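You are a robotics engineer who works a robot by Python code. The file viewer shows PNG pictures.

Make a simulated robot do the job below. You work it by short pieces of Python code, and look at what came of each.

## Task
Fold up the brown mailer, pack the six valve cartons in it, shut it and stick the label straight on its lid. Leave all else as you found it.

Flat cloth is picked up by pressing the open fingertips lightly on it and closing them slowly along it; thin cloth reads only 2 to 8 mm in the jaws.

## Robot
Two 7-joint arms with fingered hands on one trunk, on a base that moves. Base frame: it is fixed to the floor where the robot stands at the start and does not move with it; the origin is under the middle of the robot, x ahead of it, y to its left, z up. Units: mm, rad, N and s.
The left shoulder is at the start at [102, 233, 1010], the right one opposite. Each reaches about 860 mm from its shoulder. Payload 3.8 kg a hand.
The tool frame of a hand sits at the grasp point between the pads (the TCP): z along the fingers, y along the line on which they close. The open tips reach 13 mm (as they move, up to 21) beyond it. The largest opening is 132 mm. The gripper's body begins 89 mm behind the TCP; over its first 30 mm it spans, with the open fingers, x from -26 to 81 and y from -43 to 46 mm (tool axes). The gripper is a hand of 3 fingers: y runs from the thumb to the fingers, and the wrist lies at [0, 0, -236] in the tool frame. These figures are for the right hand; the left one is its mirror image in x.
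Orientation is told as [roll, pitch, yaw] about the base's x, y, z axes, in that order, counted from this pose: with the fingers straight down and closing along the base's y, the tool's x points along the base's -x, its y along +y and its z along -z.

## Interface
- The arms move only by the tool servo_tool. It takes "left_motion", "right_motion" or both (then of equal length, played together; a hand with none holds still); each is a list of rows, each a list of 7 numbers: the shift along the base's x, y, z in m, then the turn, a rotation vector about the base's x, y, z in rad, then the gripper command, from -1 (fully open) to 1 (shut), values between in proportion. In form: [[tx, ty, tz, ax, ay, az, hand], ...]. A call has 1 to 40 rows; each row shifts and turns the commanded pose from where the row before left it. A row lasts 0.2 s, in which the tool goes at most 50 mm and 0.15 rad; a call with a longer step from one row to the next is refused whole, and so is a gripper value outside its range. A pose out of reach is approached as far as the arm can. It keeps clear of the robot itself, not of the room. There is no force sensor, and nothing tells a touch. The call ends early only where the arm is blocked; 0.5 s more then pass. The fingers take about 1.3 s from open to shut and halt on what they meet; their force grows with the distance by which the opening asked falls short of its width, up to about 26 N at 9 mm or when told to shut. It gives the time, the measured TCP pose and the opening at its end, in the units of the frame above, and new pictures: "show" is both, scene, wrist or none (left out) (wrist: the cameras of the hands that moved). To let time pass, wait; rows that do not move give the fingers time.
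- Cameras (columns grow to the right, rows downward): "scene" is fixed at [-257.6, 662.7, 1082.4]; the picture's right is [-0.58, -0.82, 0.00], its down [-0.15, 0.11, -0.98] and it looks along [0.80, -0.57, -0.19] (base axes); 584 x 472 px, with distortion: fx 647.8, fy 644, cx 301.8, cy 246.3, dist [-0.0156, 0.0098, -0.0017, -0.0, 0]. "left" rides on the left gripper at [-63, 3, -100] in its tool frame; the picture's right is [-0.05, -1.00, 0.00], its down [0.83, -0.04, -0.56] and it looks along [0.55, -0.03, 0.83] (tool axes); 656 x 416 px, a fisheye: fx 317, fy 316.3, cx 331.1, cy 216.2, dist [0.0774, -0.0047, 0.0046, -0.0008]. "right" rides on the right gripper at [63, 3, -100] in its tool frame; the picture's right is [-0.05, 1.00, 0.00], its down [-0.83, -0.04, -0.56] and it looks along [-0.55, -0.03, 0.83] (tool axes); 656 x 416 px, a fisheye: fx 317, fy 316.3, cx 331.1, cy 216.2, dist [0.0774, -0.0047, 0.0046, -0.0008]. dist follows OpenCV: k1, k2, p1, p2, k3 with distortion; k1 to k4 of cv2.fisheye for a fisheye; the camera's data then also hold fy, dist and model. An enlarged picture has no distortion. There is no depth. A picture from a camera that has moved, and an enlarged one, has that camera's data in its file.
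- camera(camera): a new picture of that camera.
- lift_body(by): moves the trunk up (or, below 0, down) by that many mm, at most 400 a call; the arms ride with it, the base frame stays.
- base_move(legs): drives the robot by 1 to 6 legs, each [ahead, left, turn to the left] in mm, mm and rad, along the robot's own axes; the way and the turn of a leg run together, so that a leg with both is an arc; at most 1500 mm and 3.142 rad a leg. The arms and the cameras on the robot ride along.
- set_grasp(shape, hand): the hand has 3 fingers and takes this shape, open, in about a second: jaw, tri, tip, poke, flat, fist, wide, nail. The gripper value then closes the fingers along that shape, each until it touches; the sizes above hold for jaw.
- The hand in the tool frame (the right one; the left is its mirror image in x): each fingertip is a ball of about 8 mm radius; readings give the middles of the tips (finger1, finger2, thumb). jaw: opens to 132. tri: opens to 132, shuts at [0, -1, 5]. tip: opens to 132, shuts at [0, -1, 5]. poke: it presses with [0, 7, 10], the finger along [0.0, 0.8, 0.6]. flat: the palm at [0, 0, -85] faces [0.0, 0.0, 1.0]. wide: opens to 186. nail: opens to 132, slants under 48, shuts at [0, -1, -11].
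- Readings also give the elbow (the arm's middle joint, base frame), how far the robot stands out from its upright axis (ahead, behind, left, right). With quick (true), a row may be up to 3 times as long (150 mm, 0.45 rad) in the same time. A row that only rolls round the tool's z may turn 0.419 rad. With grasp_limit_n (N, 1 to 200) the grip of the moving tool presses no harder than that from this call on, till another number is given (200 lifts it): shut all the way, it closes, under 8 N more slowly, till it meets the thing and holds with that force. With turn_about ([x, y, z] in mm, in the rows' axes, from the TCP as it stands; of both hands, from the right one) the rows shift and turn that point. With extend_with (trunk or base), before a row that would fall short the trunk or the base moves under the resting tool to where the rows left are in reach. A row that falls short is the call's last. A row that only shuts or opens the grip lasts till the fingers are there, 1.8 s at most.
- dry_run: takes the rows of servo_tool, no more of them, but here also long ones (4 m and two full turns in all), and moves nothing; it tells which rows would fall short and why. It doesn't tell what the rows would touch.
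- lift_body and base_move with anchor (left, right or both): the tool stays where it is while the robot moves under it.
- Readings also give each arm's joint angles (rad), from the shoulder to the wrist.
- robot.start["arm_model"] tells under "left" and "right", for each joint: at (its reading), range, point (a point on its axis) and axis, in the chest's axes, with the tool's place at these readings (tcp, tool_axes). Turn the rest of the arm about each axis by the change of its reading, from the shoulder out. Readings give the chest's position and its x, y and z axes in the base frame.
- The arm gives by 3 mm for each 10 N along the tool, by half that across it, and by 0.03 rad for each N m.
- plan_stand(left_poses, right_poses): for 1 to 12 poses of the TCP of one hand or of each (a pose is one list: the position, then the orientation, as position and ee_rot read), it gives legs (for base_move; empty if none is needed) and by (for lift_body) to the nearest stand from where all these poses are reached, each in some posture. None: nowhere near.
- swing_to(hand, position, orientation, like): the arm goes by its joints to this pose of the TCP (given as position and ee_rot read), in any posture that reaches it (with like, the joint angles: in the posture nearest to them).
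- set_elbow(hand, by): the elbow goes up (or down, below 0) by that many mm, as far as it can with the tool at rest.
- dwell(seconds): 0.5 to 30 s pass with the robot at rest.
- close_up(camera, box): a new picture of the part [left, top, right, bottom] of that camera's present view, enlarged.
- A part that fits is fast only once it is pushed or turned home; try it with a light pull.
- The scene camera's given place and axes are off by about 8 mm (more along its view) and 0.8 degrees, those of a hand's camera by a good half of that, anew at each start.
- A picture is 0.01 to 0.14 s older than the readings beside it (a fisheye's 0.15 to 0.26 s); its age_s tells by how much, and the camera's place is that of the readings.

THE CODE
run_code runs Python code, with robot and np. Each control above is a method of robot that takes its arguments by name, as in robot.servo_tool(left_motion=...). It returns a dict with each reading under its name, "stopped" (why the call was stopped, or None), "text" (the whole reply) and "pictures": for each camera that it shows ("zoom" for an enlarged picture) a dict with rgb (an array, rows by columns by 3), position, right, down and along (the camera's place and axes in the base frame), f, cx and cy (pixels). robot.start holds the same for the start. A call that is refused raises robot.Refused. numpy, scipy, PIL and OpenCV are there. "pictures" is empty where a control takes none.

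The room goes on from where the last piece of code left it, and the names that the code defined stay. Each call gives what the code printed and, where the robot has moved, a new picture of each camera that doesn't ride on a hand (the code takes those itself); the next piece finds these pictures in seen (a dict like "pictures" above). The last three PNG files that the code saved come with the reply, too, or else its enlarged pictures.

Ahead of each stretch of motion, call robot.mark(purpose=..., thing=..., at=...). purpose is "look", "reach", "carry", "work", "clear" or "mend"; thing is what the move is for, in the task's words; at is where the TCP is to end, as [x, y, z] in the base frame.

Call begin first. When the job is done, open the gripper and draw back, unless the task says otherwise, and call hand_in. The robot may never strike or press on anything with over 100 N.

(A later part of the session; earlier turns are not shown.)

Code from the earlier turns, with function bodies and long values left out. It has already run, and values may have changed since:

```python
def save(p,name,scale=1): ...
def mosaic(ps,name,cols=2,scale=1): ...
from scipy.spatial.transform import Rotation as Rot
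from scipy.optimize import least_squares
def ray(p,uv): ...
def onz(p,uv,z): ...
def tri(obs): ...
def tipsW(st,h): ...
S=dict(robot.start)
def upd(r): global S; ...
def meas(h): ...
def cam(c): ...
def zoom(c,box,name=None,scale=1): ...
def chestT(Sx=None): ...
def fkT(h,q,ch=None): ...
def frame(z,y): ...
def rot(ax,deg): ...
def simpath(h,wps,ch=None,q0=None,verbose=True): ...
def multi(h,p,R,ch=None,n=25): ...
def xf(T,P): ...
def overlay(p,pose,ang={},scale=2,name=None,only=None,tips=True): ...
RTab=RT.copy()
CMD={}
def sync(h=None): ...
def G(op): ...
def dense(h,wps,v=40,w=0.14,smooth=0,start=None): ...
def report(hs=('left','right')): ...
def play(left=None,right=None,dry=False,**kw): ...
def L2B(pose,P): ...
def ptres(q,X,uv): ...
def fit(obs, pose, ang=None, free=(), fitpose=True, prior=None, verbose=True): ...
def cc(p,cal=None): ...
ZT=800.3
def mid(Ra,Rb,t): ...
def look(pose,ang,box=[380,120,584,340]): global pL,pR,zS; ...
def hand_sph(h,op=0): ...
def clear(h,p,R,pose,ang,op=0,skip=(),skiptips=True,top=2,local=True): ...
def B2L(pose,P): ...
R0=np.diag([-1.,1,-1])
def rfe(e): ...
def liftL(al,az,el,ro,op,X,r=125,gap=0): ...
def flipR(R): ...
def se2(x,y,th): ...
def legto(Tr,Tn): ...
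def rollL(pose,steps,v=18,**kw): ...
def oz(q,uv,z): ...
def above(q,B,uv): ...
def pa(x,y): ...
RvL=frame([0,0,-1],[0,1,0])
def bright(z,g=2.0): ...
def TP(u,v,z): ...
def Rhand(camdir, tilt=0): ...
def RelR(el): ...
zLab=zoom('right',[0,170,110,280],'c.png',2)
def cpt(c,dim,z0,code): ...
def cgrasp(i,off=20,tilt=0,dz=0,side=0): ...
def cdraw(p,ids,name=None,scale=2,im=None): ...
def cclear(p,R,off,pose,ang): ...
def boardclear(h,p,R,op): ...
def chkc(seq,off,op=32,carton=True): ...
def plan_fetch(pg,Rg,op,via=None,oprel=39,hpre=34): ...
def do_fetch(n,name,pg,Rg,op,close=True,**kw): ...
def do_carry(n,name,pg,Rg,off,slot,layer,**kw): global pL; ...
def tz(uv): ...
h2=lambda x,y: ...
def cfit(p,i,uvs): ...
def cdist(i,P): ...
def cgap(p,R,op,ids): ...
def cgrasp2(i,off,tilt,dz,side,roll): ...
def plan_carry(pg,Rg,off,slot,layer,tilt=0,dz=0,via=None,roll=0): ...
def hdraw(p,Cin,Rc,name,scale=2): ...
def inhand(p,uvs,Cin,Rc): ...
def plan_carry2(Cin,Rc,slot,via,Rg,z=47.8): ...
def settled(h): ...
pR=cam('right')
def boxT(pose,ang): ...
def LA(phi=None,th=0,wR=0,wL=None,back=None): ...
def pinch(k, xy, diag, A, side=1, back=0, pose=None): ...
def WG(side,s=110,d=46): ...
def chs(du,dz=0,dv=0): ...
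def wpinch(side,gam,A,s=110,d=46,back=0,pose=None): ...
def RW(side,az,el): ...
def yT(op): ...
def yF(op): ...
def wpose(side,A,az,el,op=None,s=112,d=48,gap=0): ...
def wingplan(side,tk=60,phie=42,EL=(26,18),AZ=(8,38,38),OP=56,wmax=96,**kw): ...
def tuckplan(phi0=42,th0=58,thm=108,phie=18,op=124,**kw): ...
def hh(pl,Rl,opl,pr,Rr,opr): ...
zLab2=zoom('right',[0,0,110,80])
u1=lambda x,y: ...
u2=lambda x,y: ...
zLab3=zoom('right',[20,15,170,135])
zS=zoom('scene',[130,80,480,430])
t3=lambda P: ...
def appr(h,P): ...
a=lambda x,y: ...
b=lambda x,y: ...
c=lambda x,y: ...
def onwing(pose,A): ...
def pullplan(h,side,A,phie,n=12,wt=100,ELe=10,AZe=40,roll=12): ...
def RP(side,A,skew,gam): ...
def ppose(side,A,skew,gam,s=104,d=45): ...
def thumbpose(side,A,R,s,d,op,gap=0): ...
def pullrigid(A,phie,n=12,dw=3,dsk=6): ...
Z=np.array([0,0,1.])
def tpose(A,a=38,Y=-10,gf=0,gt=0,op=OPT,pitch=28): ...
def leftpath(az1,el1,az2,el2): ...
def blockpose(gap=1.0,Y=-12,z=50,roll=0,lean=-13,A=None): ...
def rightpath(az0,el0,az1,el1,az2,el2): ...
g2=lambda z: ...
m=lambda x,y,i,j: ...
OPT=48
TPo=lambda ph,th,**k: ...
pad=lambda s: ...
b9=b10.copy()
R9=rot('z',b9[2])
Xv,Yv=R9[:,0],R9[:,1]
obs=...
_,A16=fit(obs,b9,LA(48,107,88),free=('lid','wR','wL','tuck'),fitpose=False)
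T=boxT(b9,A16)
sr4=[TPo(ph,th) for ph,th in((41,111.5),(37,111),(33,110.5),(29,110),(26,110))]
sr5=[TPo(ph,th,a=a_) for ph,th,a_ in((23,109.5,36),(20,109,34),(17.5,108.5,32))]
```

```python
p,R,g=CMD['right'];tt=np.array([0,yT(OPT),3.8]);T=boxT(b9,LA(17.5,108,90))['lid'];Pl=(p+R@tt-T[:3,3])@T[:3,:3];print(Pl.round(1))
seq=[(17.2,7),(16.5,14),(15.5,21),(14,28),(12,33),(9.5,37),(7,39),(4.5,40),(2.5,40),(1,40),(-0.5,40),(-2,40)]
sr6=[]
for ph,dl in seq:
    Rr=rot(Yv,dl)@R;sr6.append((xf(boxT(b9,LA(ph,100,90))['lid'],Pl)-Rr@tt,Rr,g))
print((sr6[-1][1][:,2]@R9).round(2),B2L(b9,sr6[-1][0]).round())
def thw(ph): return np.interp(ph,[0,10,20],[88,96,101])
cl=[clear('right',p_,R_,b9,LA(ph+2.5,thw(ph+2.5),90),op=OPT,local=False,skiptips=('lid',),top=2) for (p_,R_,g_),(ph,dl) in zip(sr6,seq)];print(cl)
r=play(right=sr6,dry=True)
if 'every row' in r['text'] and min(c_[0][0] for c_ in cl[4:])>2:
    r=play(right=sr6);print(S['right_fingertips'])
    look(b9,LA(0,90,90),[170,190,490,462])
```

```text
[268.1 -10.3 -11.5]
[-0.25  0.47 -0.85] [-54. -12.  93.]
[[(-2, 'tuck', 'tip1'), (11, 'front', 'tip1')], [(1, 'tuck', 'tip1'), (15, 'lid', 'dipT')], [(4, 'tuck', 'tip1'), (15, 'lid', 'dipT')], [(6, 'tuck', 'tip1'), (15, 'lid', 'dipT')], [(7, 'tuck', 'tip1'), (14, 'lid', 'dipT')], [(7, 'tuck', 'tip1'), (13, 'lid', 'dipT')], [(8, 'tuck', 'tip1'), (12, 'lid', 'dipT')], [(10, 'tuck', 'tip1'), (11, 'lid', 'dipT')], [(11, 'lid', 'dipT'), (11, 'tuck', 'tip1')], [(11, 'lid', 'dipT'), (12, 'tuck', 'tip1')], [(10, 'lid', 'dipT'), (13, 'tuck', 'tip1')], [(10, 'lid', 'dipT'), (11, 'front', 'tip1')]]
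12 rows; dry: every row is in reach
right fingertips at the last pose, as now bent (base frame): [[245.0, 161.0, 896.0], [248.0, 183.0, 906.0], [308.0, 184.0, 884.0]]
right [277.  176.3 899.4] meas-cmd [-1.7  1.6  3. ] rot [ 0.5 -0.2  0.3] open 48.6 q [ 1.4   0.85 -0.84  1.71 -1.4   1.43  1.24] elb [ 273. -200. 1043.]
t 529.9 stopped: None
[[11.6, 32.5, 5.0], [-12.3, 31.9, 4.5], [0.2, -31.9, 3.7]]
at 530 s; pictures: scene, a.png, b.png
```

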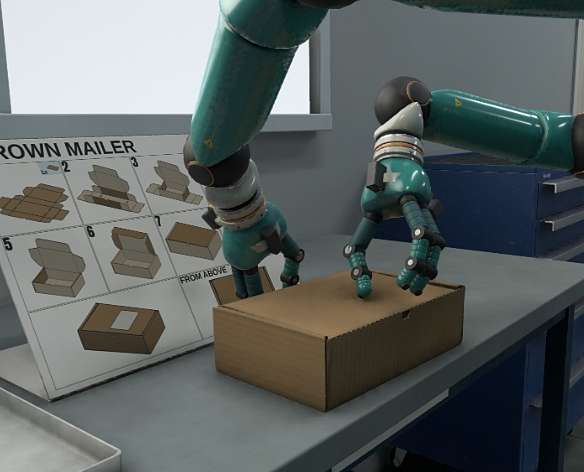

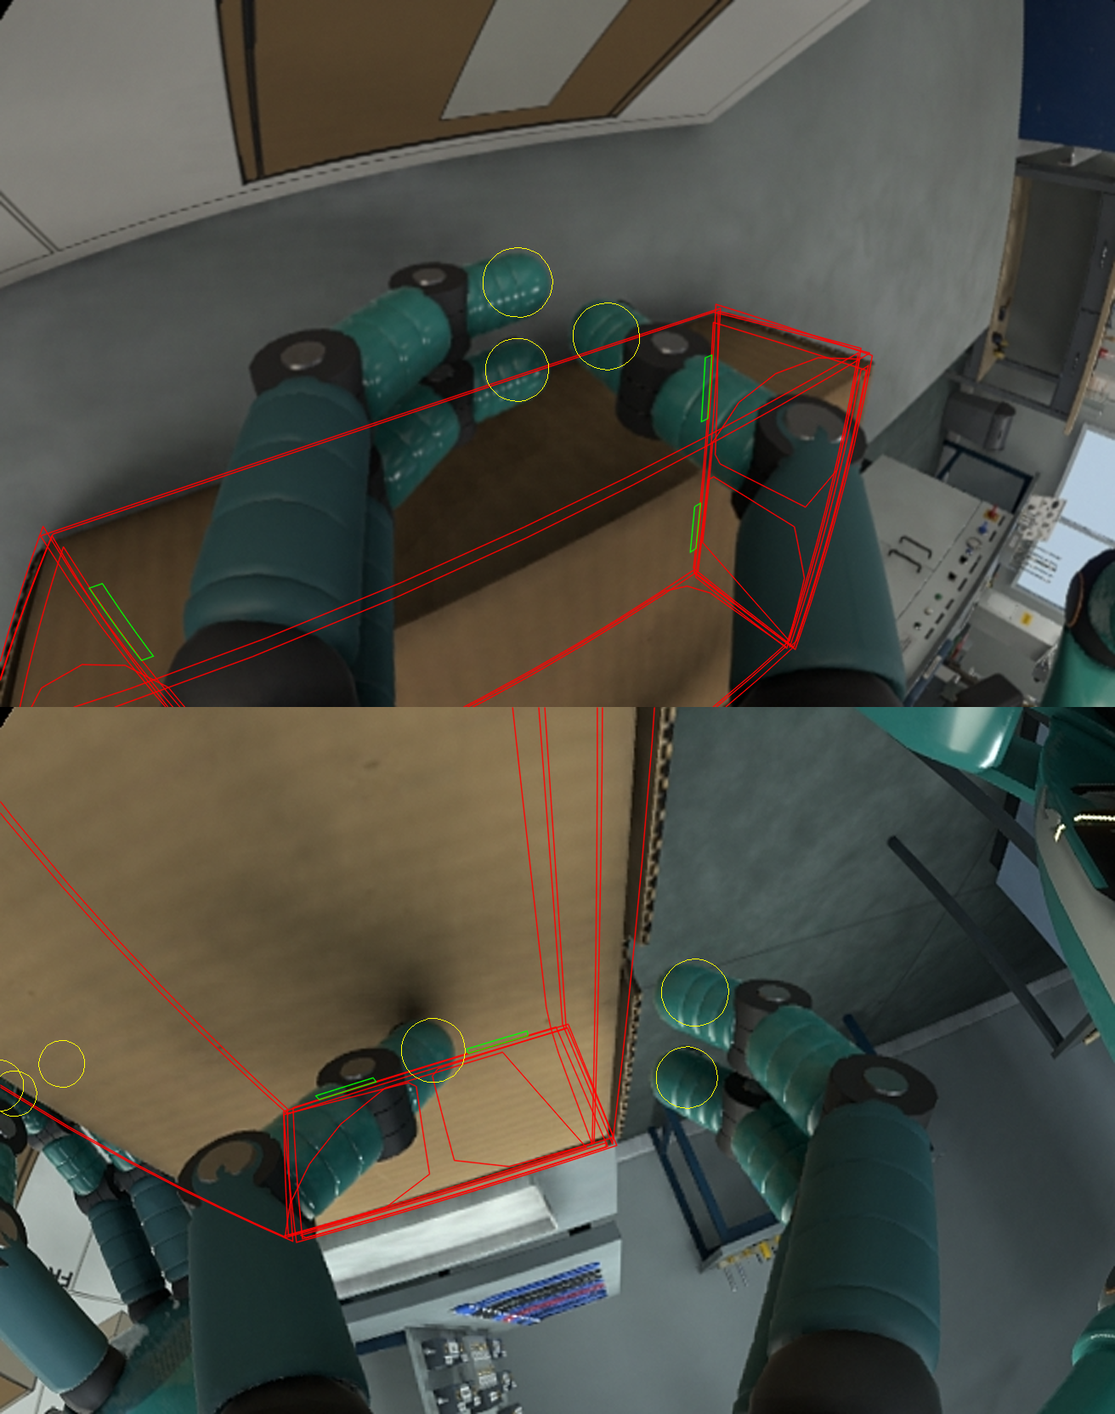

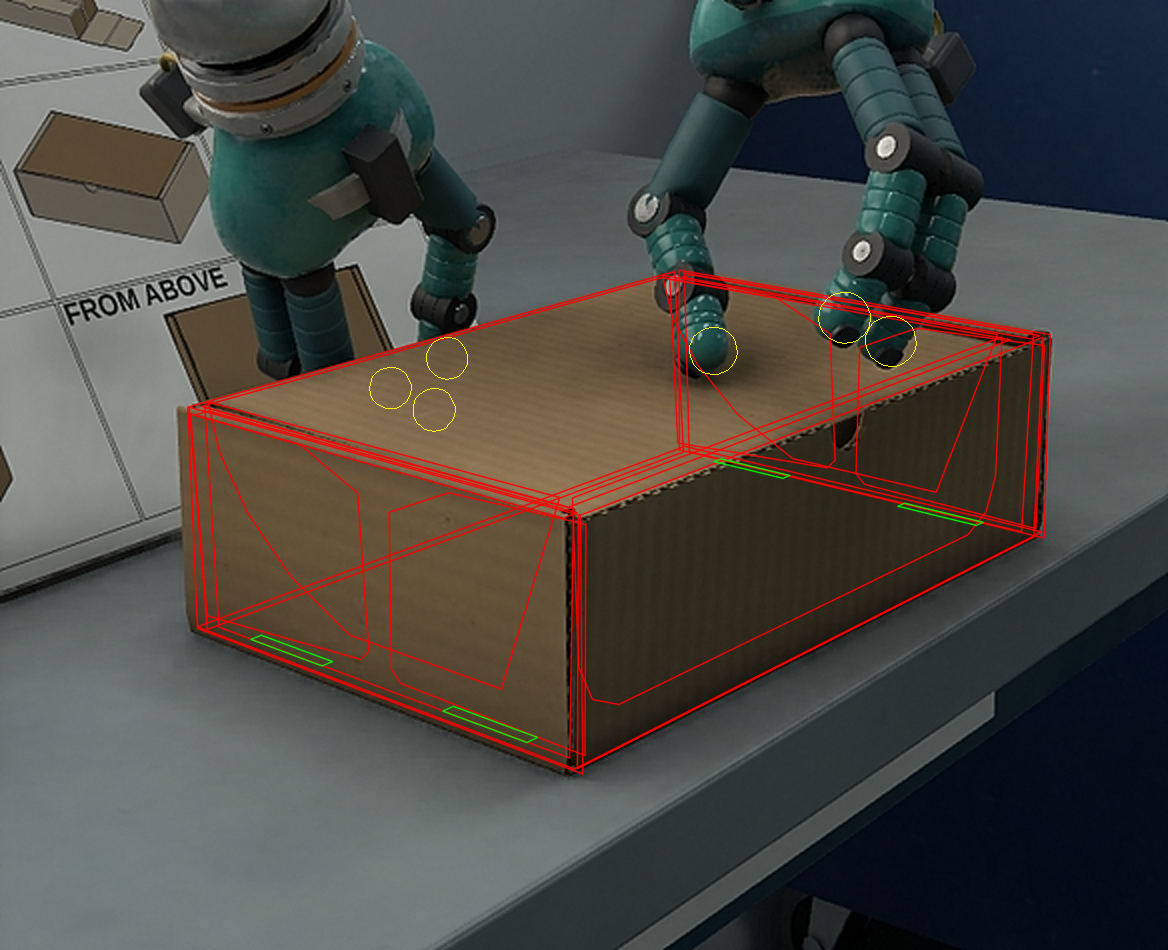

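```python
p,R,g=CMD['right'];r=play(right=[(p-[0,0,2.0],R,g)]);upd(robot.dwell(seconds=12));report(['right'])
zS2=zoom('scene',[205,270,475,420]);save(zS2,'b.png',2)
u3=lambda x,y:np.array([x,y])/1.6
def T3(n,*o):
    P,e=tri([(cc(z),uv) for z,uv in o]);print(n,(P@RTab).round(1),np.round(e,1));return P
Lfr=T3('lab far-right',(zLab,u1(38,540)),(zLab2,u2(11,1529)),(zLab3,u3(441,707)))
Lnr=T3('lab near-right',(zLab,u1(495,519)),(zLab2,u2(327,1477)),(zLab3,u3(752,670)))
Lfl=T3('lab far-left',(zLab,u1(396,648)),(zLab2,u2(358,1667)),(zLab3,u3(700,771)))
print('near-left',(onz(cc(zLab3),u3(951,743),(Lfr[2]+Lnr[2])/2)@RTab).round(1))
T3('bar right',(zLab,u1(315,501)),(zLab2,u2(174,1456)),(zLab3,u3(620,665)))
T3('disp bottom near-right',(zLab,u1(437,232)),(zLab3,u3(535,368)))
T3('foot far-right top',(zLab,u1(446,85)),(zLab3,u3(469,190)))
T3('strut foot corner',(zLab,u1(790,295)),(zLab2,u2(380,1217)),(zLab3,u3(849,409)))
for z,uv in((zLab,u1(750,520)),(zLab2,u2(493,1425)),(zLab3,u3(996,805))):
    q=cc(z);d=ray(q,uv)[0]@RTab;o=q['position']@RTab;print('strut edge at v=120/160',[(o+d*(v-o[1])/d[1]).round() for v in(120,160)])
```

```text
right [277.3 176.3 899.1] meas-cmd [-1.4  1.6  4.7] rot [ 0.5 -0.5  0.2] open 48.0 q [ 1.4   0.85 -0.84  1.71 -1.4   1.42  1.24] elb [ 270. -201. 1040.]
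t 530.3 stopped: None
right [277.3 176.3 899.2] meas-cmd [-1.4  1.6  4.8] rot [ 0.6 -0.8  0.1] open 47.7 q [ 1.4   0.85 -0.84  1.71 -1.4   1.42  1.24] elb [ 270. -201. 1040.]
t 542.3 stopped: None
lab far-right [874.3  57.  865.3] [15.2  7.6 10.5]
lab near-right [753.6  56.8 866.8] [11.6  4.6  8.6]
lab far-left [877.5 141.1 862.8] [10.6  7.2  7.3]
near-left [[745.9 125.  866. ]]
bar right [786.6  44.8 865.9] [12.8  5.5  9.4]
disp bottom near-right [755.4  13.5 808.8] [12.9 13.1]
foot far-right top [707.4 -30.3 807.2] [11.  13.8]
strut foot corner [713.5  62.9 796.4] [8.6 4.  9. ]
strut edge at v=120/160 [array([756., 120., 840.]), array([801., 160., 819.])]
strut edge at v=120/160 [array([755., 120., 797.]), array([796., 160., 758.])]
strut edge at v=120/160 [array([727., 120., 891.]), array([759., 160., 879.])]
at 542 s; pictures: scene, b.png
```

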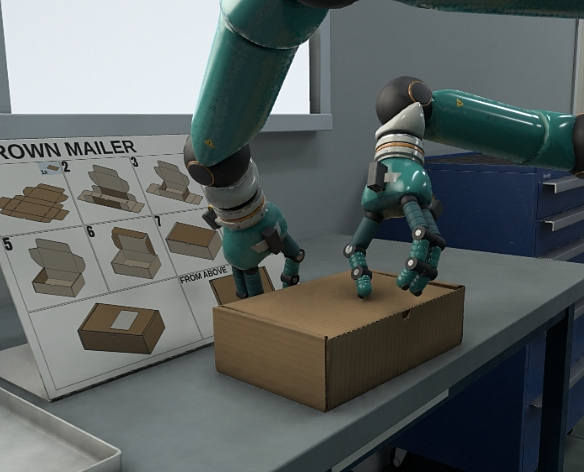

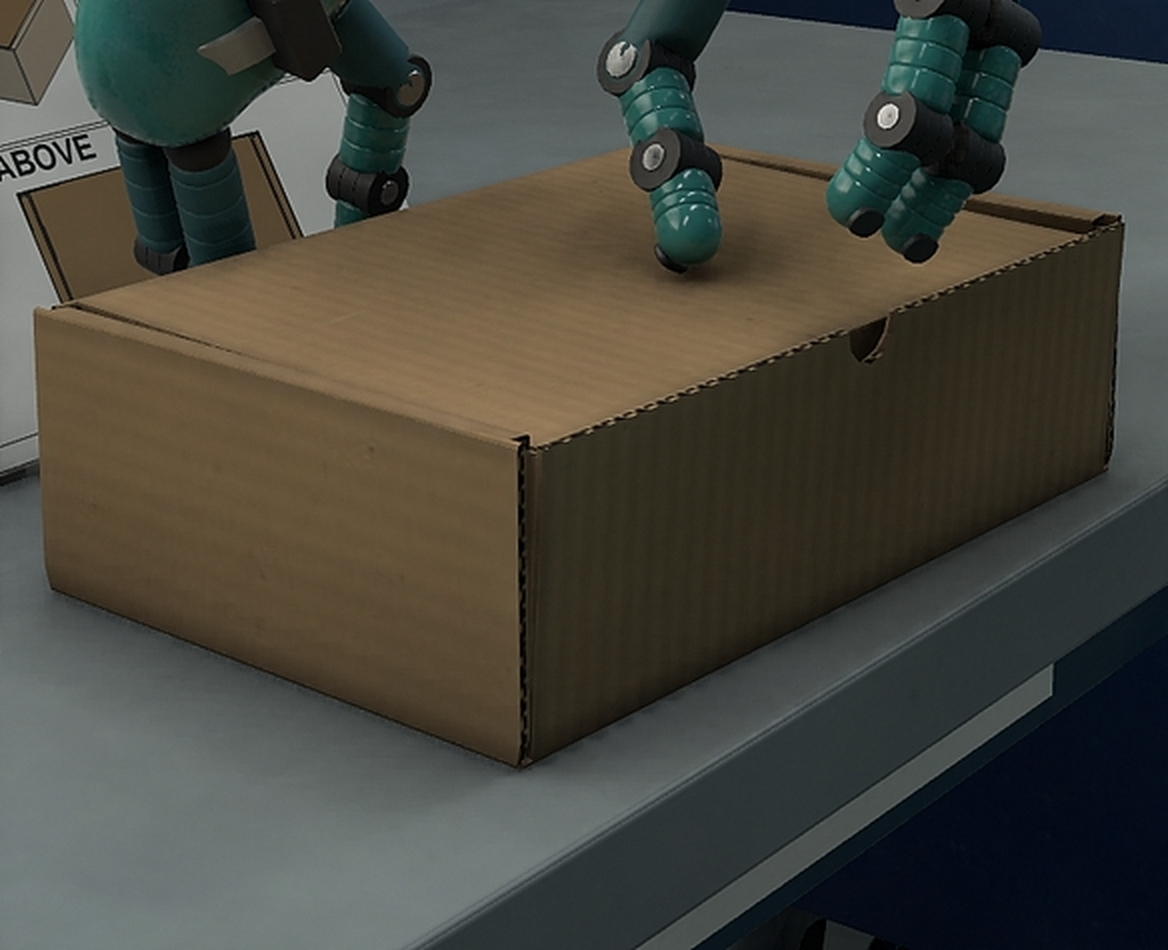

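```python
def RL(az,el=0,roll=0):
    a,e=np.radians(az),np.radians(el);z=np.array([np.sin(a)*np.cos(e),np.cos(a)*np.cos(e),-np.sin(e)])
    return RTab@rot(z,roll)@frame(z,[0,0,1])
def eul(R): return Rot.from_matrix(R@R0.T).as_euler('xyz')
print(eul(meas('right')[1]).round(3),S['right_ee_rot'])
pl_=TP(760,64,872);Rl_=RL(30)
r=robot.plan_stand(right_poses=[[*map(float,pl_),*map(float,eul(Rl_))],[*map(float,TP(730,-110,935)),*map(float,eul(RL(30,22)))]]);print(r['text'][:400])
x,y,hd=S['robot x, y, heading'];print('robot T',(np.array([x,y,0])@RTab).round(),hd)
c_,Cc=chestT()
for du,dv in((190,-30),(215,-30)):
    ch=(c_+RTab@np.array([du,dv,0]),Cc);print(du,dv)
    q=simpath('right',[(L2B(b9,(-40,-80,150)),mid(CMD['right'][1],RL(30,22),.3)),(TP(470,-110,950),RL(30,30)),(TP(730-du,-110-dv,935),RL(30,22))],verbose=False)
    simpath('right',[(TP(730,-110,935),RL(30,22)),(TP(745,10,900),RL(30,10)),(pl_,Rl_)],ch,q)
```

```text
[ 0.307 -0.476  1.64 ] [0.307, -0.476, 1.64]
legs: [[225.0, 0.0, 0.0]]
by: -100.0
robot T [-149.  105.    0.] 0.321
190 -30
[733.  85. 935.] q [ 1.23  1.18 -0.89  1.29 -0.66  0.68  1.9 ] err 0 elb [ 427. -287. 1060.] wr [ 677. -127. 1024.]
[716. 205. 900.] q [ 1.17  0.86 -0.82  1.21 -0.58  0.5   1.65] err 0 elb [ 434. -215.  987.] wr [657. -20. 941.]
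[717. 261. 872.] q [ 1.14  0.55 -0.62  0.91 -0.52  0.63  1.32] err 0 elb [ 418. -137.  935.] wr [656.  32. 872.]
215 -30
[733.  85. 935.] q [ 1.18  1.25 -0.89  1.42 -0.63  0.61  1.91] err 0 elb [ 439. -302. 1067.] wr [ 677. -127. 1024.]
[716. 205. 900.] q [ 1.13  0.92 -0.84  1.35 -0.56  0.42  1.66] err 0 elb [ 450. -231.  989.] wr [657. -20. 941.]
[717. 261. 872.] q [ 1.06  0.61 -0.63  1.09 -0.52  0.54  1.35] err 0 elb [ 431. -158.  924.] wr [656.  32. 872.]
at 542 s; pictures: scene
```

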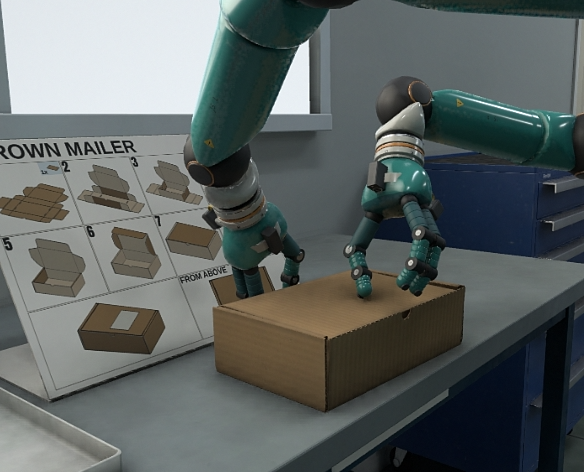

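```python
p,R,g=CMD['left'];Rpk=R9@rot('x',-30)@rot('y',-5)@RvL
sl=dense('left',[(p+Xv*6+Z*8,R,g,10),(L2B(b9,(122,20,110)),R,g),(L2B(b9,(70,85,165)),R,g),(L2B(b9,(-60,130,190)),Rpk,g)],v=36,smooth=2)
p,R,g=CMD['right'];DU,DV=190,-30
sr=dense('right',[(p+Z*12,R,g,12),(p+Z*45-Yv*10,R,g,30),(TP(420,-50,975),mid(R,RL(30,22),.45),G(44)),(TP(730-DU,-105-DV,940),RL(30,22),G(44))],v=34,w=.14,smooth=2)
A17=LA(-1,90,90)
for h,s in(('left',sl),('right',sr)):
    print(h,len(s),sorted(clear(h,p,R,b9,A17,op=max(3,(1-g)*66),local=False,skiptips=False,top=1)[0] for p,R,g in s[2:])[:2],min(boardclear(h,p,R,(1-g)*66) for p,R,g in s))
sh=RTab@np.array([DU,DV,0.])
print('after base move',[min(boardclear(h,s[-1][0]+sh*k,s[-1][1],44) for k in np.linspace(0,1,12)) for h,s in(('left',sl),('right',sr))])
r=play(left=sl,right=sr,dry=True)
Rpin=R9@rot('x',-18)@RvL
r=play(left=sl+dense('left',[(L2B(b9,(0,20,90)),Rpin,g)],start=sl[-1]),dry=True)
```

```text
left 10 [(20, 'back', 'tip2'), (35, 'back', 'tip2')] (39, 'cam')
right 17 [(38, 'lid', 'tipT'), (45, 'lid', 'tipT')] (48, 'tip2')
after base move [(64, 'cam'), (29, 'tip1')]
17 rows; dry: left hand would fall short: row 6, 7, 8, 9, 10 (row 6: joint 3, 5 at its end (1 is at the shoulder); short by 9.0 mm and 0.017 rad; another posture of the arm reaches the last pose; with extend_with the robot looks for a place from which the rows are in reach)
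left fingertips at the last pose, as now bent (base frame): [[254.0, 323.0, 985.0], [231.0, 316.0, 983.0], [246.0, 302.0, 995.0]]
right fingertips at the last pose, as now bent (base frame): [[533.0, 90.0, 967.0], [556.0, 84.0, 967.0], [538.0, 62.0, 907.0]]
15 rows; dry: left hand would fall short: row 6, 7, 8, 9, 10, 14, 15 (row 6: joint 3, 5 at its end (1 is at the shoulder); short by 7.0 mm and 0.017 rad; another posture of the arm reaches the last pose; with extend_with the robot looks for a place from which the rows are in reach)
left fingertips at the last pose, as now bent (base frame): [[335.0, 229.0, 885.0], [311.0, 223.0, 886.0], [327.0, 207.0, 893.0]]
at 542 s; pictures: scene
```

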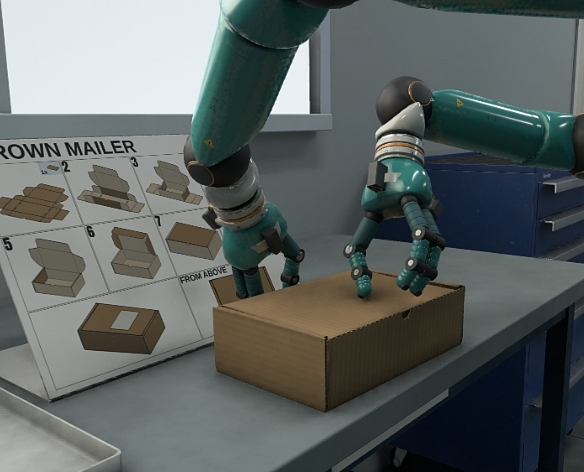

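```python
p,R,g=CMD['left']
sl=dense('left',[(p+Xv*6+Z*8,R,g,10),(L2B(b9,(120,15,105)),R,g),(L2B(b9,(100,45,150)),R,g)],v=36,smooth=1)
r=play(left=sl,dry=True)
q0=simpath('left',[s[:2] for s in sl],verbose=False);ppk=L2B(b9,(-60,130,200))
sol=[o for o in multi('left',ppk,Rpk,n=30) if o[1][5]>0 and o[2][2]>1100]
sol.sort(key=lambda o:np.abs(o[1]-q0).sum());qk=sol[0][1];print(q0.round(2),qk.round(2),sol[0][2].round())
for f in np.linspace(0,1,9):
    pp_,RR,pts,_=fkT('left',q0+(qk-q0)*f);print(B2L(b9,pp_).round(),clear('left',pp_,RR,b9,A17,op=4,local=False,skiptips=False,top=1),boardclear('left',pp_,RR,4))
p,R,g=CMD['right']
sr=dense('right',[(p+Z*12,R,g,12),(p+Z*45-Yv*10,R,g,30),(TP(415,-65,975),mid(R,RL(30,22),.45),G(44)),(TP(730-DU,-125-DV,940),RL(30,22),G(44))],v=34,w=.14,smooth=2)
print(min(boardclear('right',p,R,(1-g)*66) for p,R,g in sr),min(boardclear('right',sr[-1][0]+sh*k,sr[-1][1],44) for k in np.linspace(0,1,12)))
r=play(left=sl,right=sr,dry=True)
```

```text
5 rows; dry: every row is in reach
left fingertips at the last pose, as now bent (base frame): [[429.0, 272.0, 946.0], [406.0, 267.0, 941.0], [419.0, 252.0, 956.0]]
[ 2.45  0.58 -2.55  1.23 -2.77 -0.77  1.29] [ 2.37  1.32 -1.94  1.93 -0.81  0.86 -0.9 ] [ -53.  567. 1282.]
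[ 97.  28. 158.] [(64, 'back', 'tip2')] (93, 'cam')
[130.  18. 193.] [(102, 'back', 'tip2')] (83, 'tip1')
[158.  34. 220.] [(134, 'back', 'dip2+')] (68, 'tip1')
[173.  66. 233.] [(146, 'back', 'pip2')] (59, 'tip1')
[168. 101. 228.] [(143, 'back', 'dip2+')] (61, 'tip1')
[140. 129. 213.] [(124, 'back', 'tip2+')] (80, 'tip1')
[ 90. 142. 196.] [(101, 'outL', 'tip2')] (118, 'tip1')
[ 21. 140. 190.] [(96, 'outL', 'tip2')] (177, 'tip1')
[-60. 130. 200.] [(107, 'outL', 'tip2')] (242, 'cam')
(63, 'tip2') (48, 'tip1')
17 rows; dry: every row is in reach
left fingertips at the last pose, as now bent (base frame): [[429.0, 272.0, 946.0], [406.0, 267.0, 941.0], [419.0, 252.0, 956.0]]
right fingertips at the last pose, as now bent (base frame): [[538.0, 71.0, 967.0], [561.0, 64.0, 967.0], [544.0, 43.0, 907.0]]
at 542 s; pictures: scene
```

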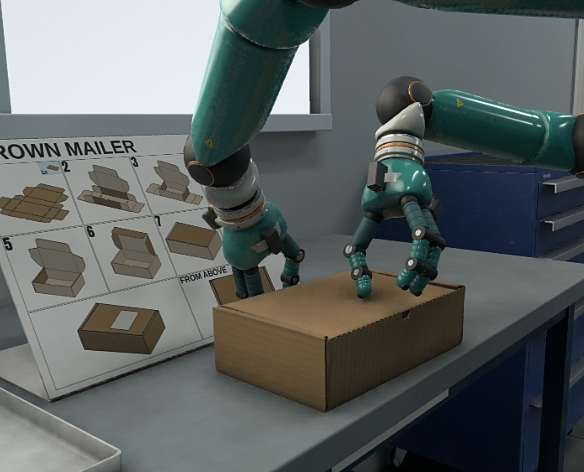

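```python
robot.mark(purpose='clear',thing='shut mailer',at=ppk.round().tolist())
r=play(left=sl,right=sr[:5])
zS2=zoom('scene',[205,270,475,420]);save(zS2,'b.png',2);pL=cam('left');pR=cam('right');mosaic([overlay(pL,b9,A17),overlay(pR,b9,A17)],'a.png',1,0.85)
```

```text
left [417.6 263.3 953.8] meas-cmd [0.6 0.7 0.5] rot [ 0.2 -0.1 -0.1] open 5.1 q [ 2.44  0.6  -2.54  1.23 -2.84 -0.75  1.33] elb [  91.  402. 1288.]
right [325.5 127.1 951.3] meas-cmd [-0.9  1.8  0. ] rot [ 0.3 -0.1  0.1] open 47.4 q [ 1.36  1.   -0.7   1.64 -1.21  1.44  1.3 ] elb [ 264. -249. 1060.]
t 543.8 stopped: None
at 544 s; pictures: scene, b.png, a.png
```

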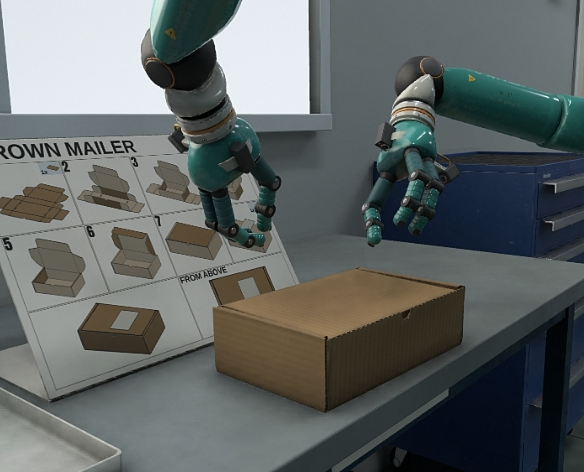

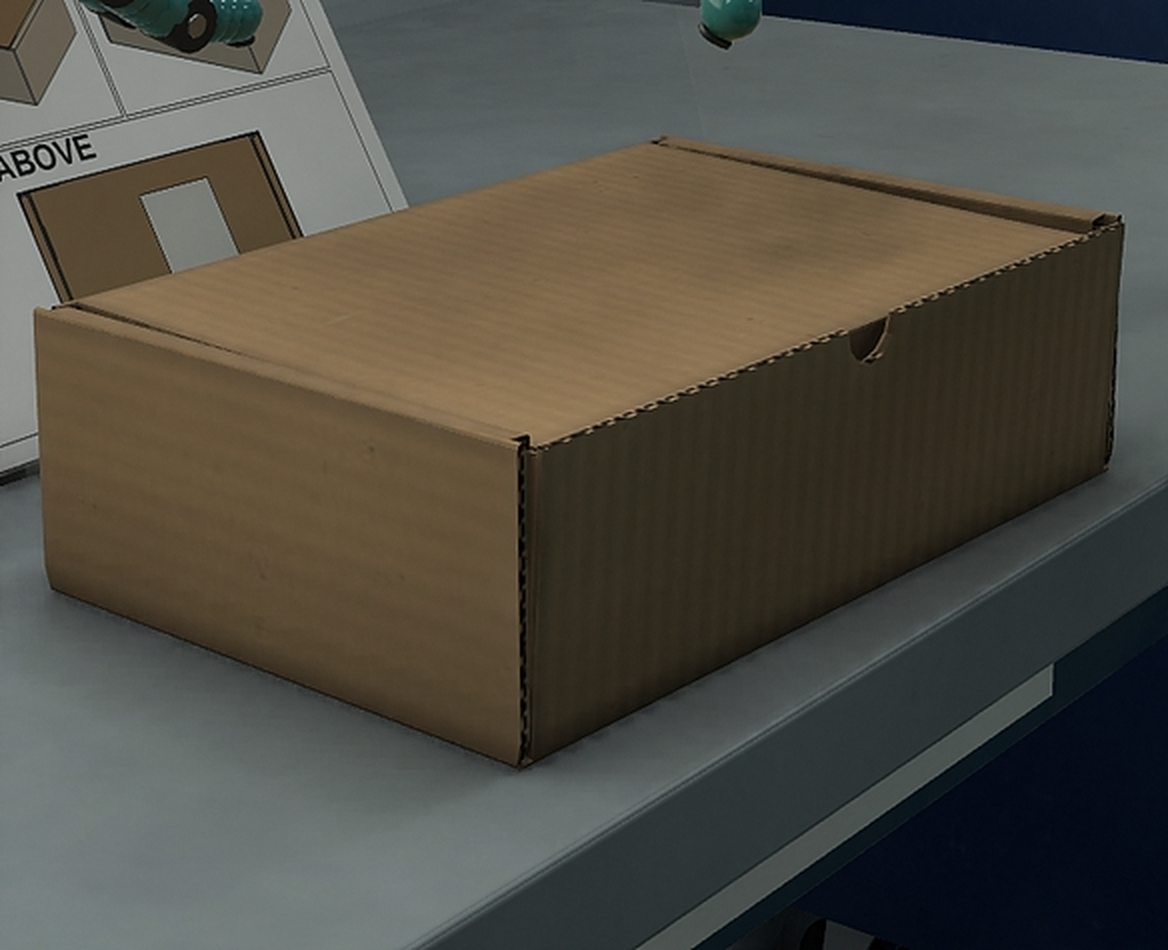

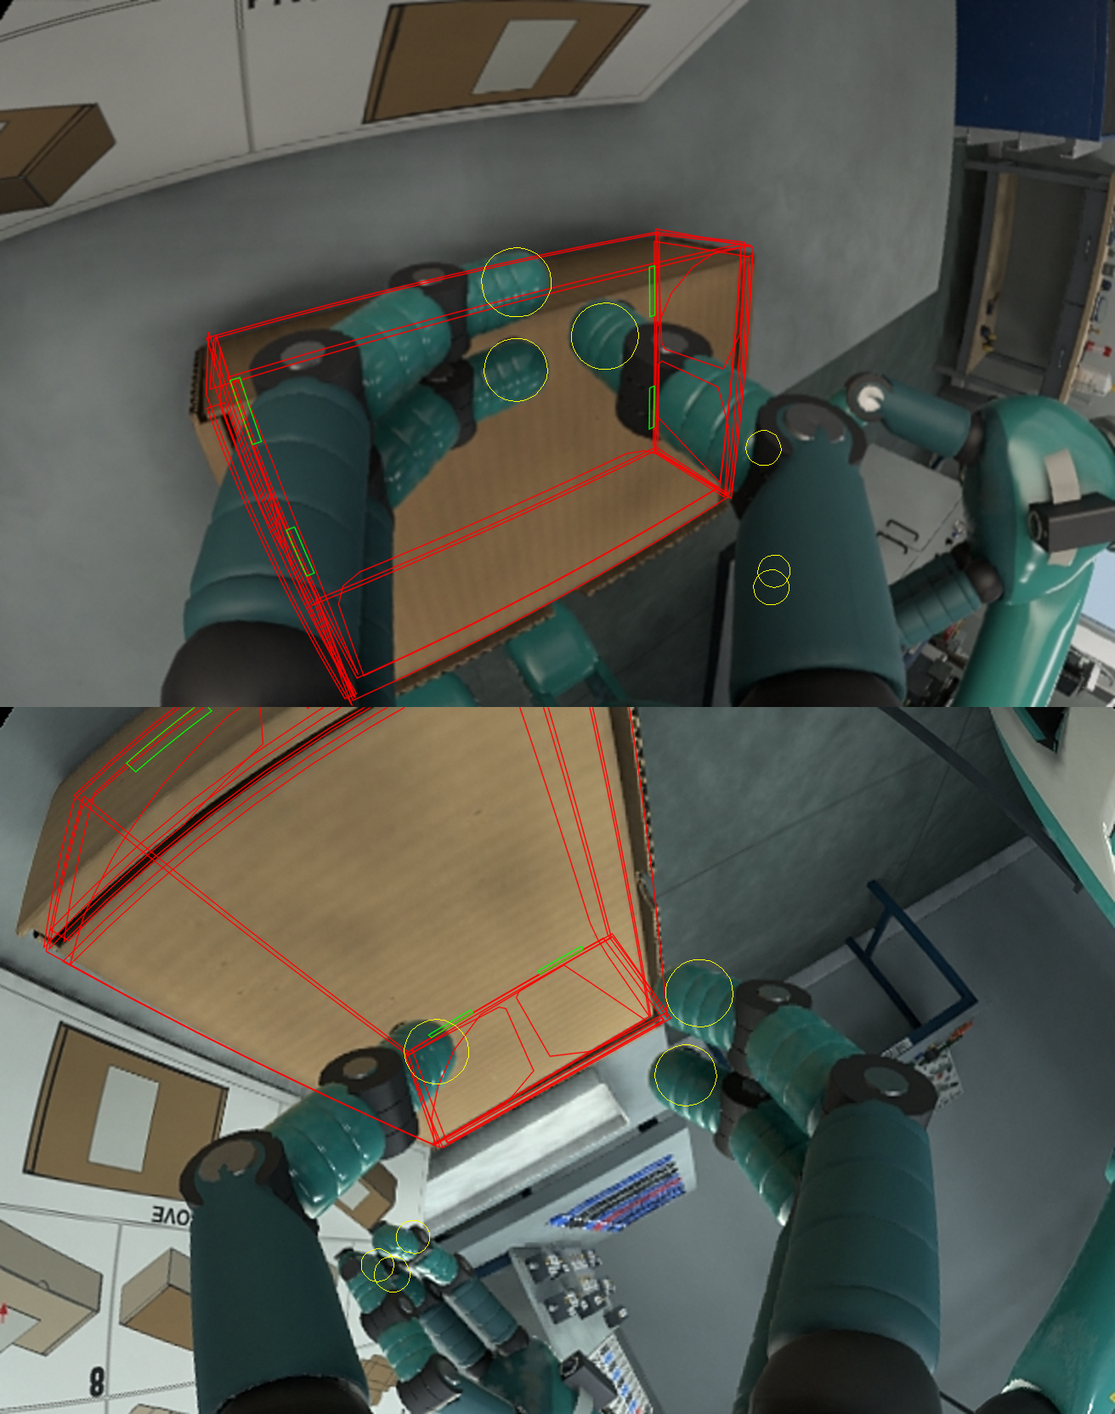

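```python
pLb,pRb,zSb=pL,pR,zS2
robot.mark(purpose='reach',thing='label on its dispenser',at=TP(760,64,872).round().tolist())
r=play(right=sr[5:])
robot.mark(purpose='clear',thing='shut mailer',at=ppk.round().tolist())
r=upd(robot.swing_to(hand='left',position=[float(v) for v in ppk],orientation=[float(v) for v in eul(Rpk)],like=[float(v) for v in qk]));CMD['left']=(ppk,Rpk,CMD['left'][2]);report()
if not r['stopped']:
    x,y,hd=S['robot x, y, heading'];leg=legto(se2(x,y,hd),se2(x+sh[0],y+sh[1],hd));print(leg)
    robot.mark(purpose='reach',thing='label on its dispenser',at=TP(760,64,872).round().tolist())
    r=upd(robot.base_move(legs=[leg]));sync();report();print(S['robot x, y, heading'],(meas('right')[0]@RTab).round(1))
    pR=cam('right');save(pR,'a.png',2)
```

```text
right [545.8  51.4 939.7] meas-cmd [-0.2  1.5 -0.3] rot [ 0.2 -0.3  0.1] open 43.8 q [ 1.1   1.09 -0.59  1.26 -0.92  0.81  2.01] elb [ 226. -306. 1025.]
t 546.7 stopped: None
left [ 242.6  312.3 1002. ] meas-cmd [-0.2 -0.  -1.3] rot [ 0.1  0.1 -0.1] open 5.0 q [ 2.34  1.34 -1.86  1.94 -0.85  0.9  -0.86] elb [ -52.  574. 1267.]
right [545.7  51.5 939.9] meas-cmd [-0.3  1.6 -0.1] rot [ 0.2 -0.3  0.1] open 43.8 q [ 1.11  1.11 -0.58  1.28 -0.92  0.81  2.03] elb [ 228. -307. 1022.]
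t 550.2 stopped: None
[188.034800110359, -40.53287489751163, -3.2459522036932363e-17]
left [ 434.8  333.2 1001.7] meas-cmd [0. 0. 0.] rot [0. 0. 0.] open 5.0 q [ 2.34  1.34 -1.86  1.94 -0.85  0.9  -0.86] elb [ 141.  592. 1266.]
right [738.3  73.6 938.6] meas-cmd [0. 0. 0.] rot [0. 0. 0.] open 43.8 q [ 1.11  1.11 -0.58  1.28 -0.92  0.81  2.03] elb [ 421. -288. 1022.]
t 552.1 stopped: None
[15.4, 82.8, 0.32] [ 731.8 -122.5  938.6]
at 552 s; pictures: scene, a.png
```

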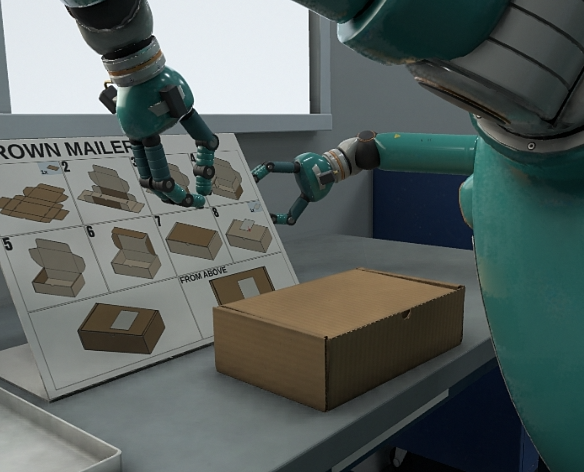

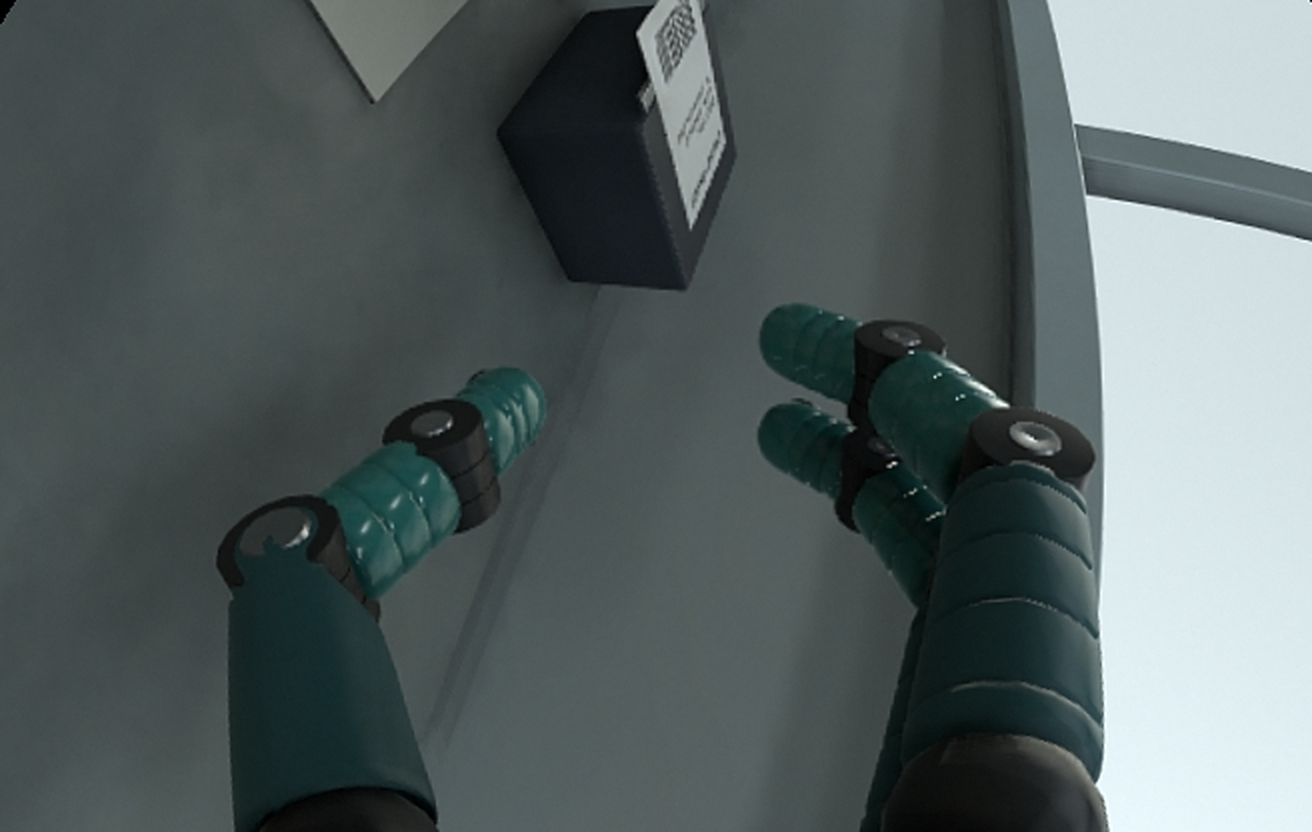

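```python
zLab4=zoom('right',[235,0,395,160])
def gusclear(p,R,op):
    s,n=hand_sph('right',op);W=(s[:,:3]@R.T+p)@RTab;du=np.maximum(W[:,0]-(712-0.27*(W[:,2]-805)),0);dv=np.maximum(52-W[:,1],0)
    D=np.hypot(du,dv)-s[:,3];i=np.argmin(D);return round(float(D[i])),n[i]
s=dense('right',[(TP(748,-60,928),RL(30,19),G(44)),(TP(748,10,912),RL(30,14),G(44),28)],v=34,smooth=1)
print([(boardclear('right',p,R,44),gusclear(p,R,44)) for p,R,g in s]);print(boardclear('right',TP(760,64,872),RL(30),44),gusclear(TP(760,64,872),RL(30),44))
r=play(right=s,dry=True)
if 'every row' in r['text'] and min(boardclear('right',p,R,44)[0] for p,R,g in s)>20:
    r=play(right=s);pR5=cam('right');zLab5=zoom('right',[220,0,460,240]);mosaic([zLab4['rgb'],zLab5['rgb']],'a.png',2,1.4);save(pR5,'b.png',2)
```

```text
[((100, 'cam'), (134, 'tip1')), ((75, 'cam'), (112, 'tip1')), ((56, 'cam'), (94, 'tip1')), ((40, 'cam'), (78, 'tip1')), ((30, 'cam'), (63, 'tipT'))]
(62, 'cam') (29, 'pipT')
5 rows; dry: every row is in reach
right fingertips at the last pose, as now bent (base frame): [[710.0, 219.0, 941.0], [734.0, 214.0, 940.0], [718.0, 201.0, 882.0]]
right [719.9 204.6 912.3] meas-cmd [ 0.7 -1.2  0.3] rot [ 0.1 -0.1 -0.1] open 43.8 q [ 1.16  0.85 -0.67  1.27 -0.99  0.56  2.02] elb [ 434. -215.  981.]
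t 553.5 stopped: None
at 553 s; pictures: scene, a.png, b.png
```

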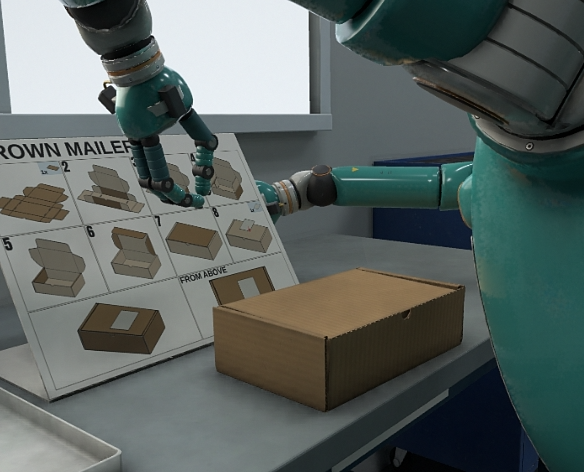

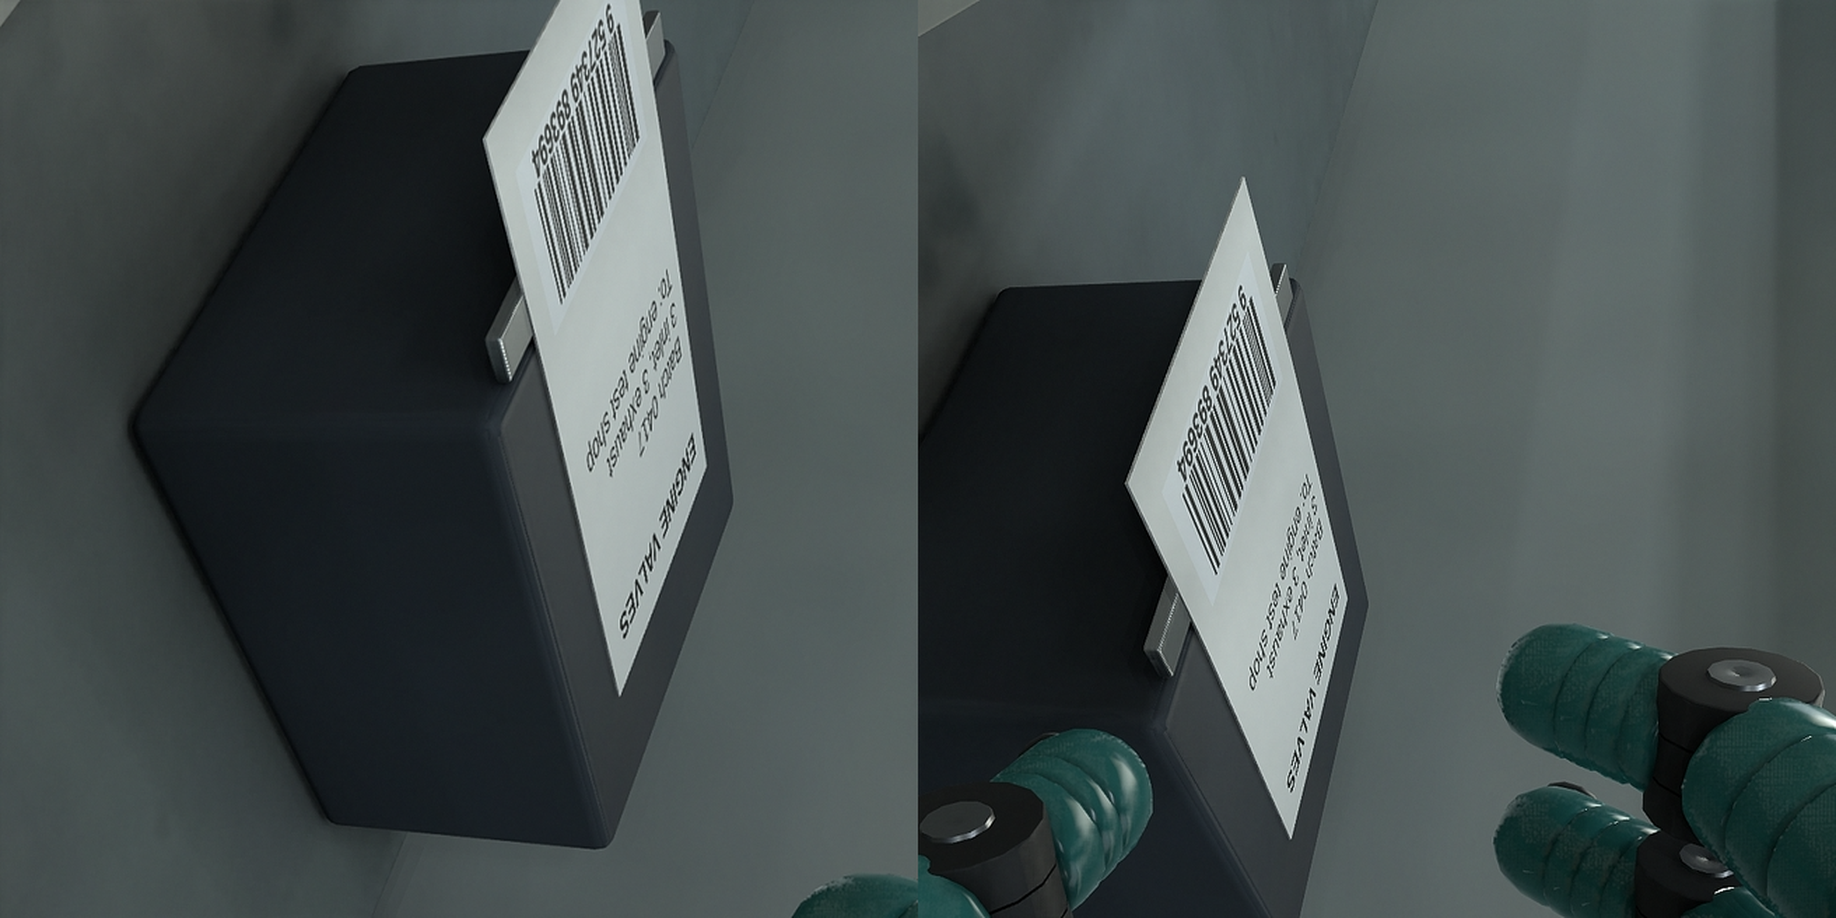

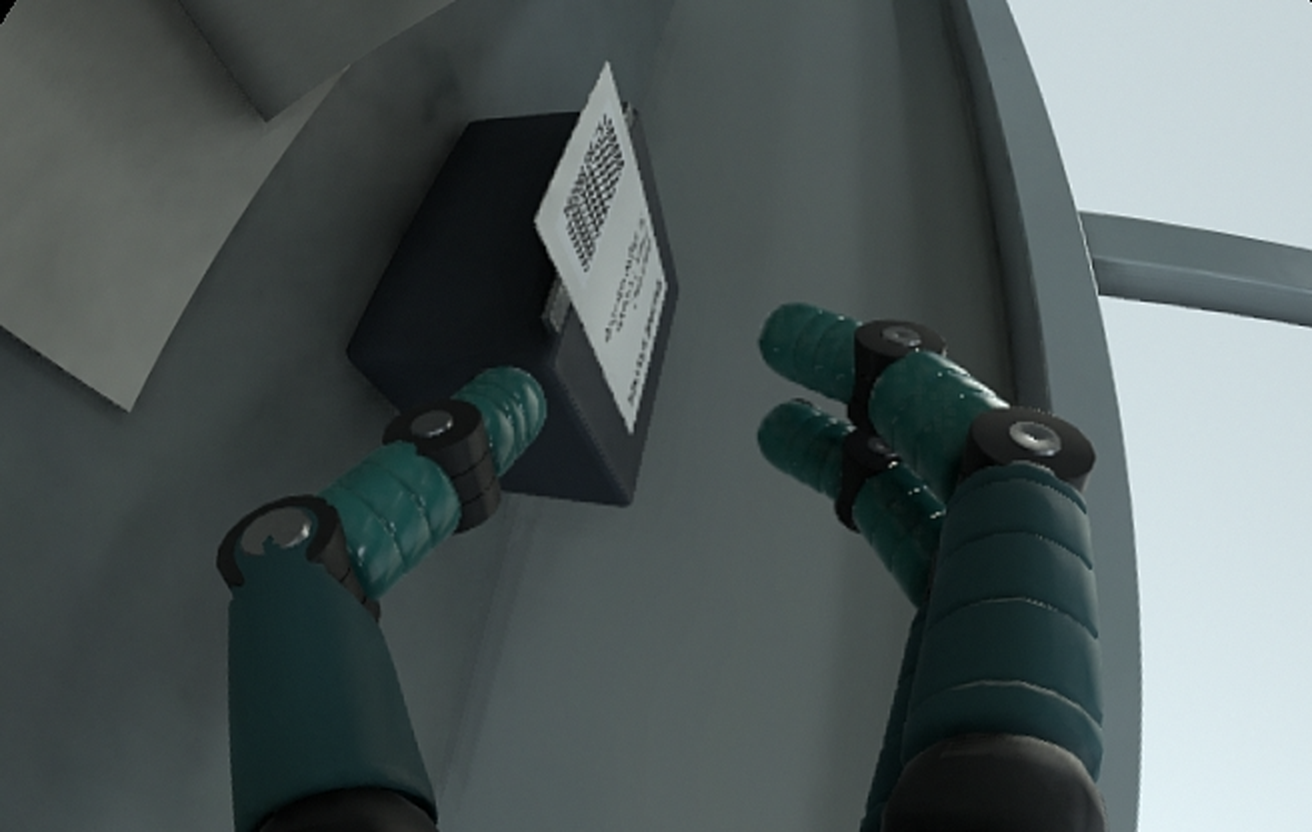

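```python
v4=lambda x,y:np.array([x,y])/1.4;v5=lambda x,y:np.array([x-918,y])/1.4
def labpts(x):
    u,v,z,th,L,W=x;a_=np.array([np.cos(np.radians(th)),np.sin(np.radians(th))]);b_=np.array([-a_[1],a_[0]])
    return {k:TP(*(np.array([u,v])+a_*L*i+b_*W*j),z) for k,(i,j) in dict(nr=(0,0),nl=(0,1),fr=(1,0),fl=(1,1)).items()}
ob=[(zLab4,'nr',v4(484,139)),(zLab4,'fr',v4(621,695)),(zLab4,'fl',v4(706,467)),(zLab5,'nr',v5(1126,483)),(zLab5,'nl',v5(1244,177)),(zLab5,'fr',v5(1291,838)),(zLab5,'fl',v5(1346,595))]
qs=[cc(o[0]) for o in ob]
f=lambda x:np.concatenate([ptres(q,labpts(x)[o[1]],o[2]) for q,o in zip(qs,ob)])
s_=least_squares(f,[745,50,872,0,116,78]);LB=s_.x;print(LB.round(1),s_.fun.round(1))
T3('bar front-right',(zLab4,v4(501,339)),(zLab5,v5(1160,650)));print((onz(cc(zLab5),v5(1160,650),LB[2]-1)@RTab).round(1),(onz(cc(zLab5),v5(1283,265),LB[2]-1)@RTab).round(1),(onz(cc(zLab5),v5(1160,735),LB[2]-1)@RTab).round(1))
print('disp bottom near-right',(onz(cc(pR5),h2(348,352),ZT)@RTab).round(1),'gusset corner',(onz(cc(pR5),h2(268,120),804)@RTab).round(1),'foot',(onz(cc(pR5),h2(130,410),804)@RTab).round(1))
```

```text
[749.3  62.  870.1  -1.2 120.6  82.2] [ 2.4 -0.7  1.7  0.6  2.3 -0.8 -0.4  0.3 -1.1  0.1 -2.3  0.3 -2.5  0.3]
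bar front-right [776.1  49.9 868.7] [6.2 6.3]
[[778.4  51.7 869.1]] [[780.8 161.3 869.1]] [[787.8  39.6 869.1]]
disp bottom near-right [[777.9  36.8 800.3]] gusset corner [[707.2  65.5 804. ]] foot [[717.  -17.4 804. ]]
at 553 s; pictures: none, as the robot has not moved
```

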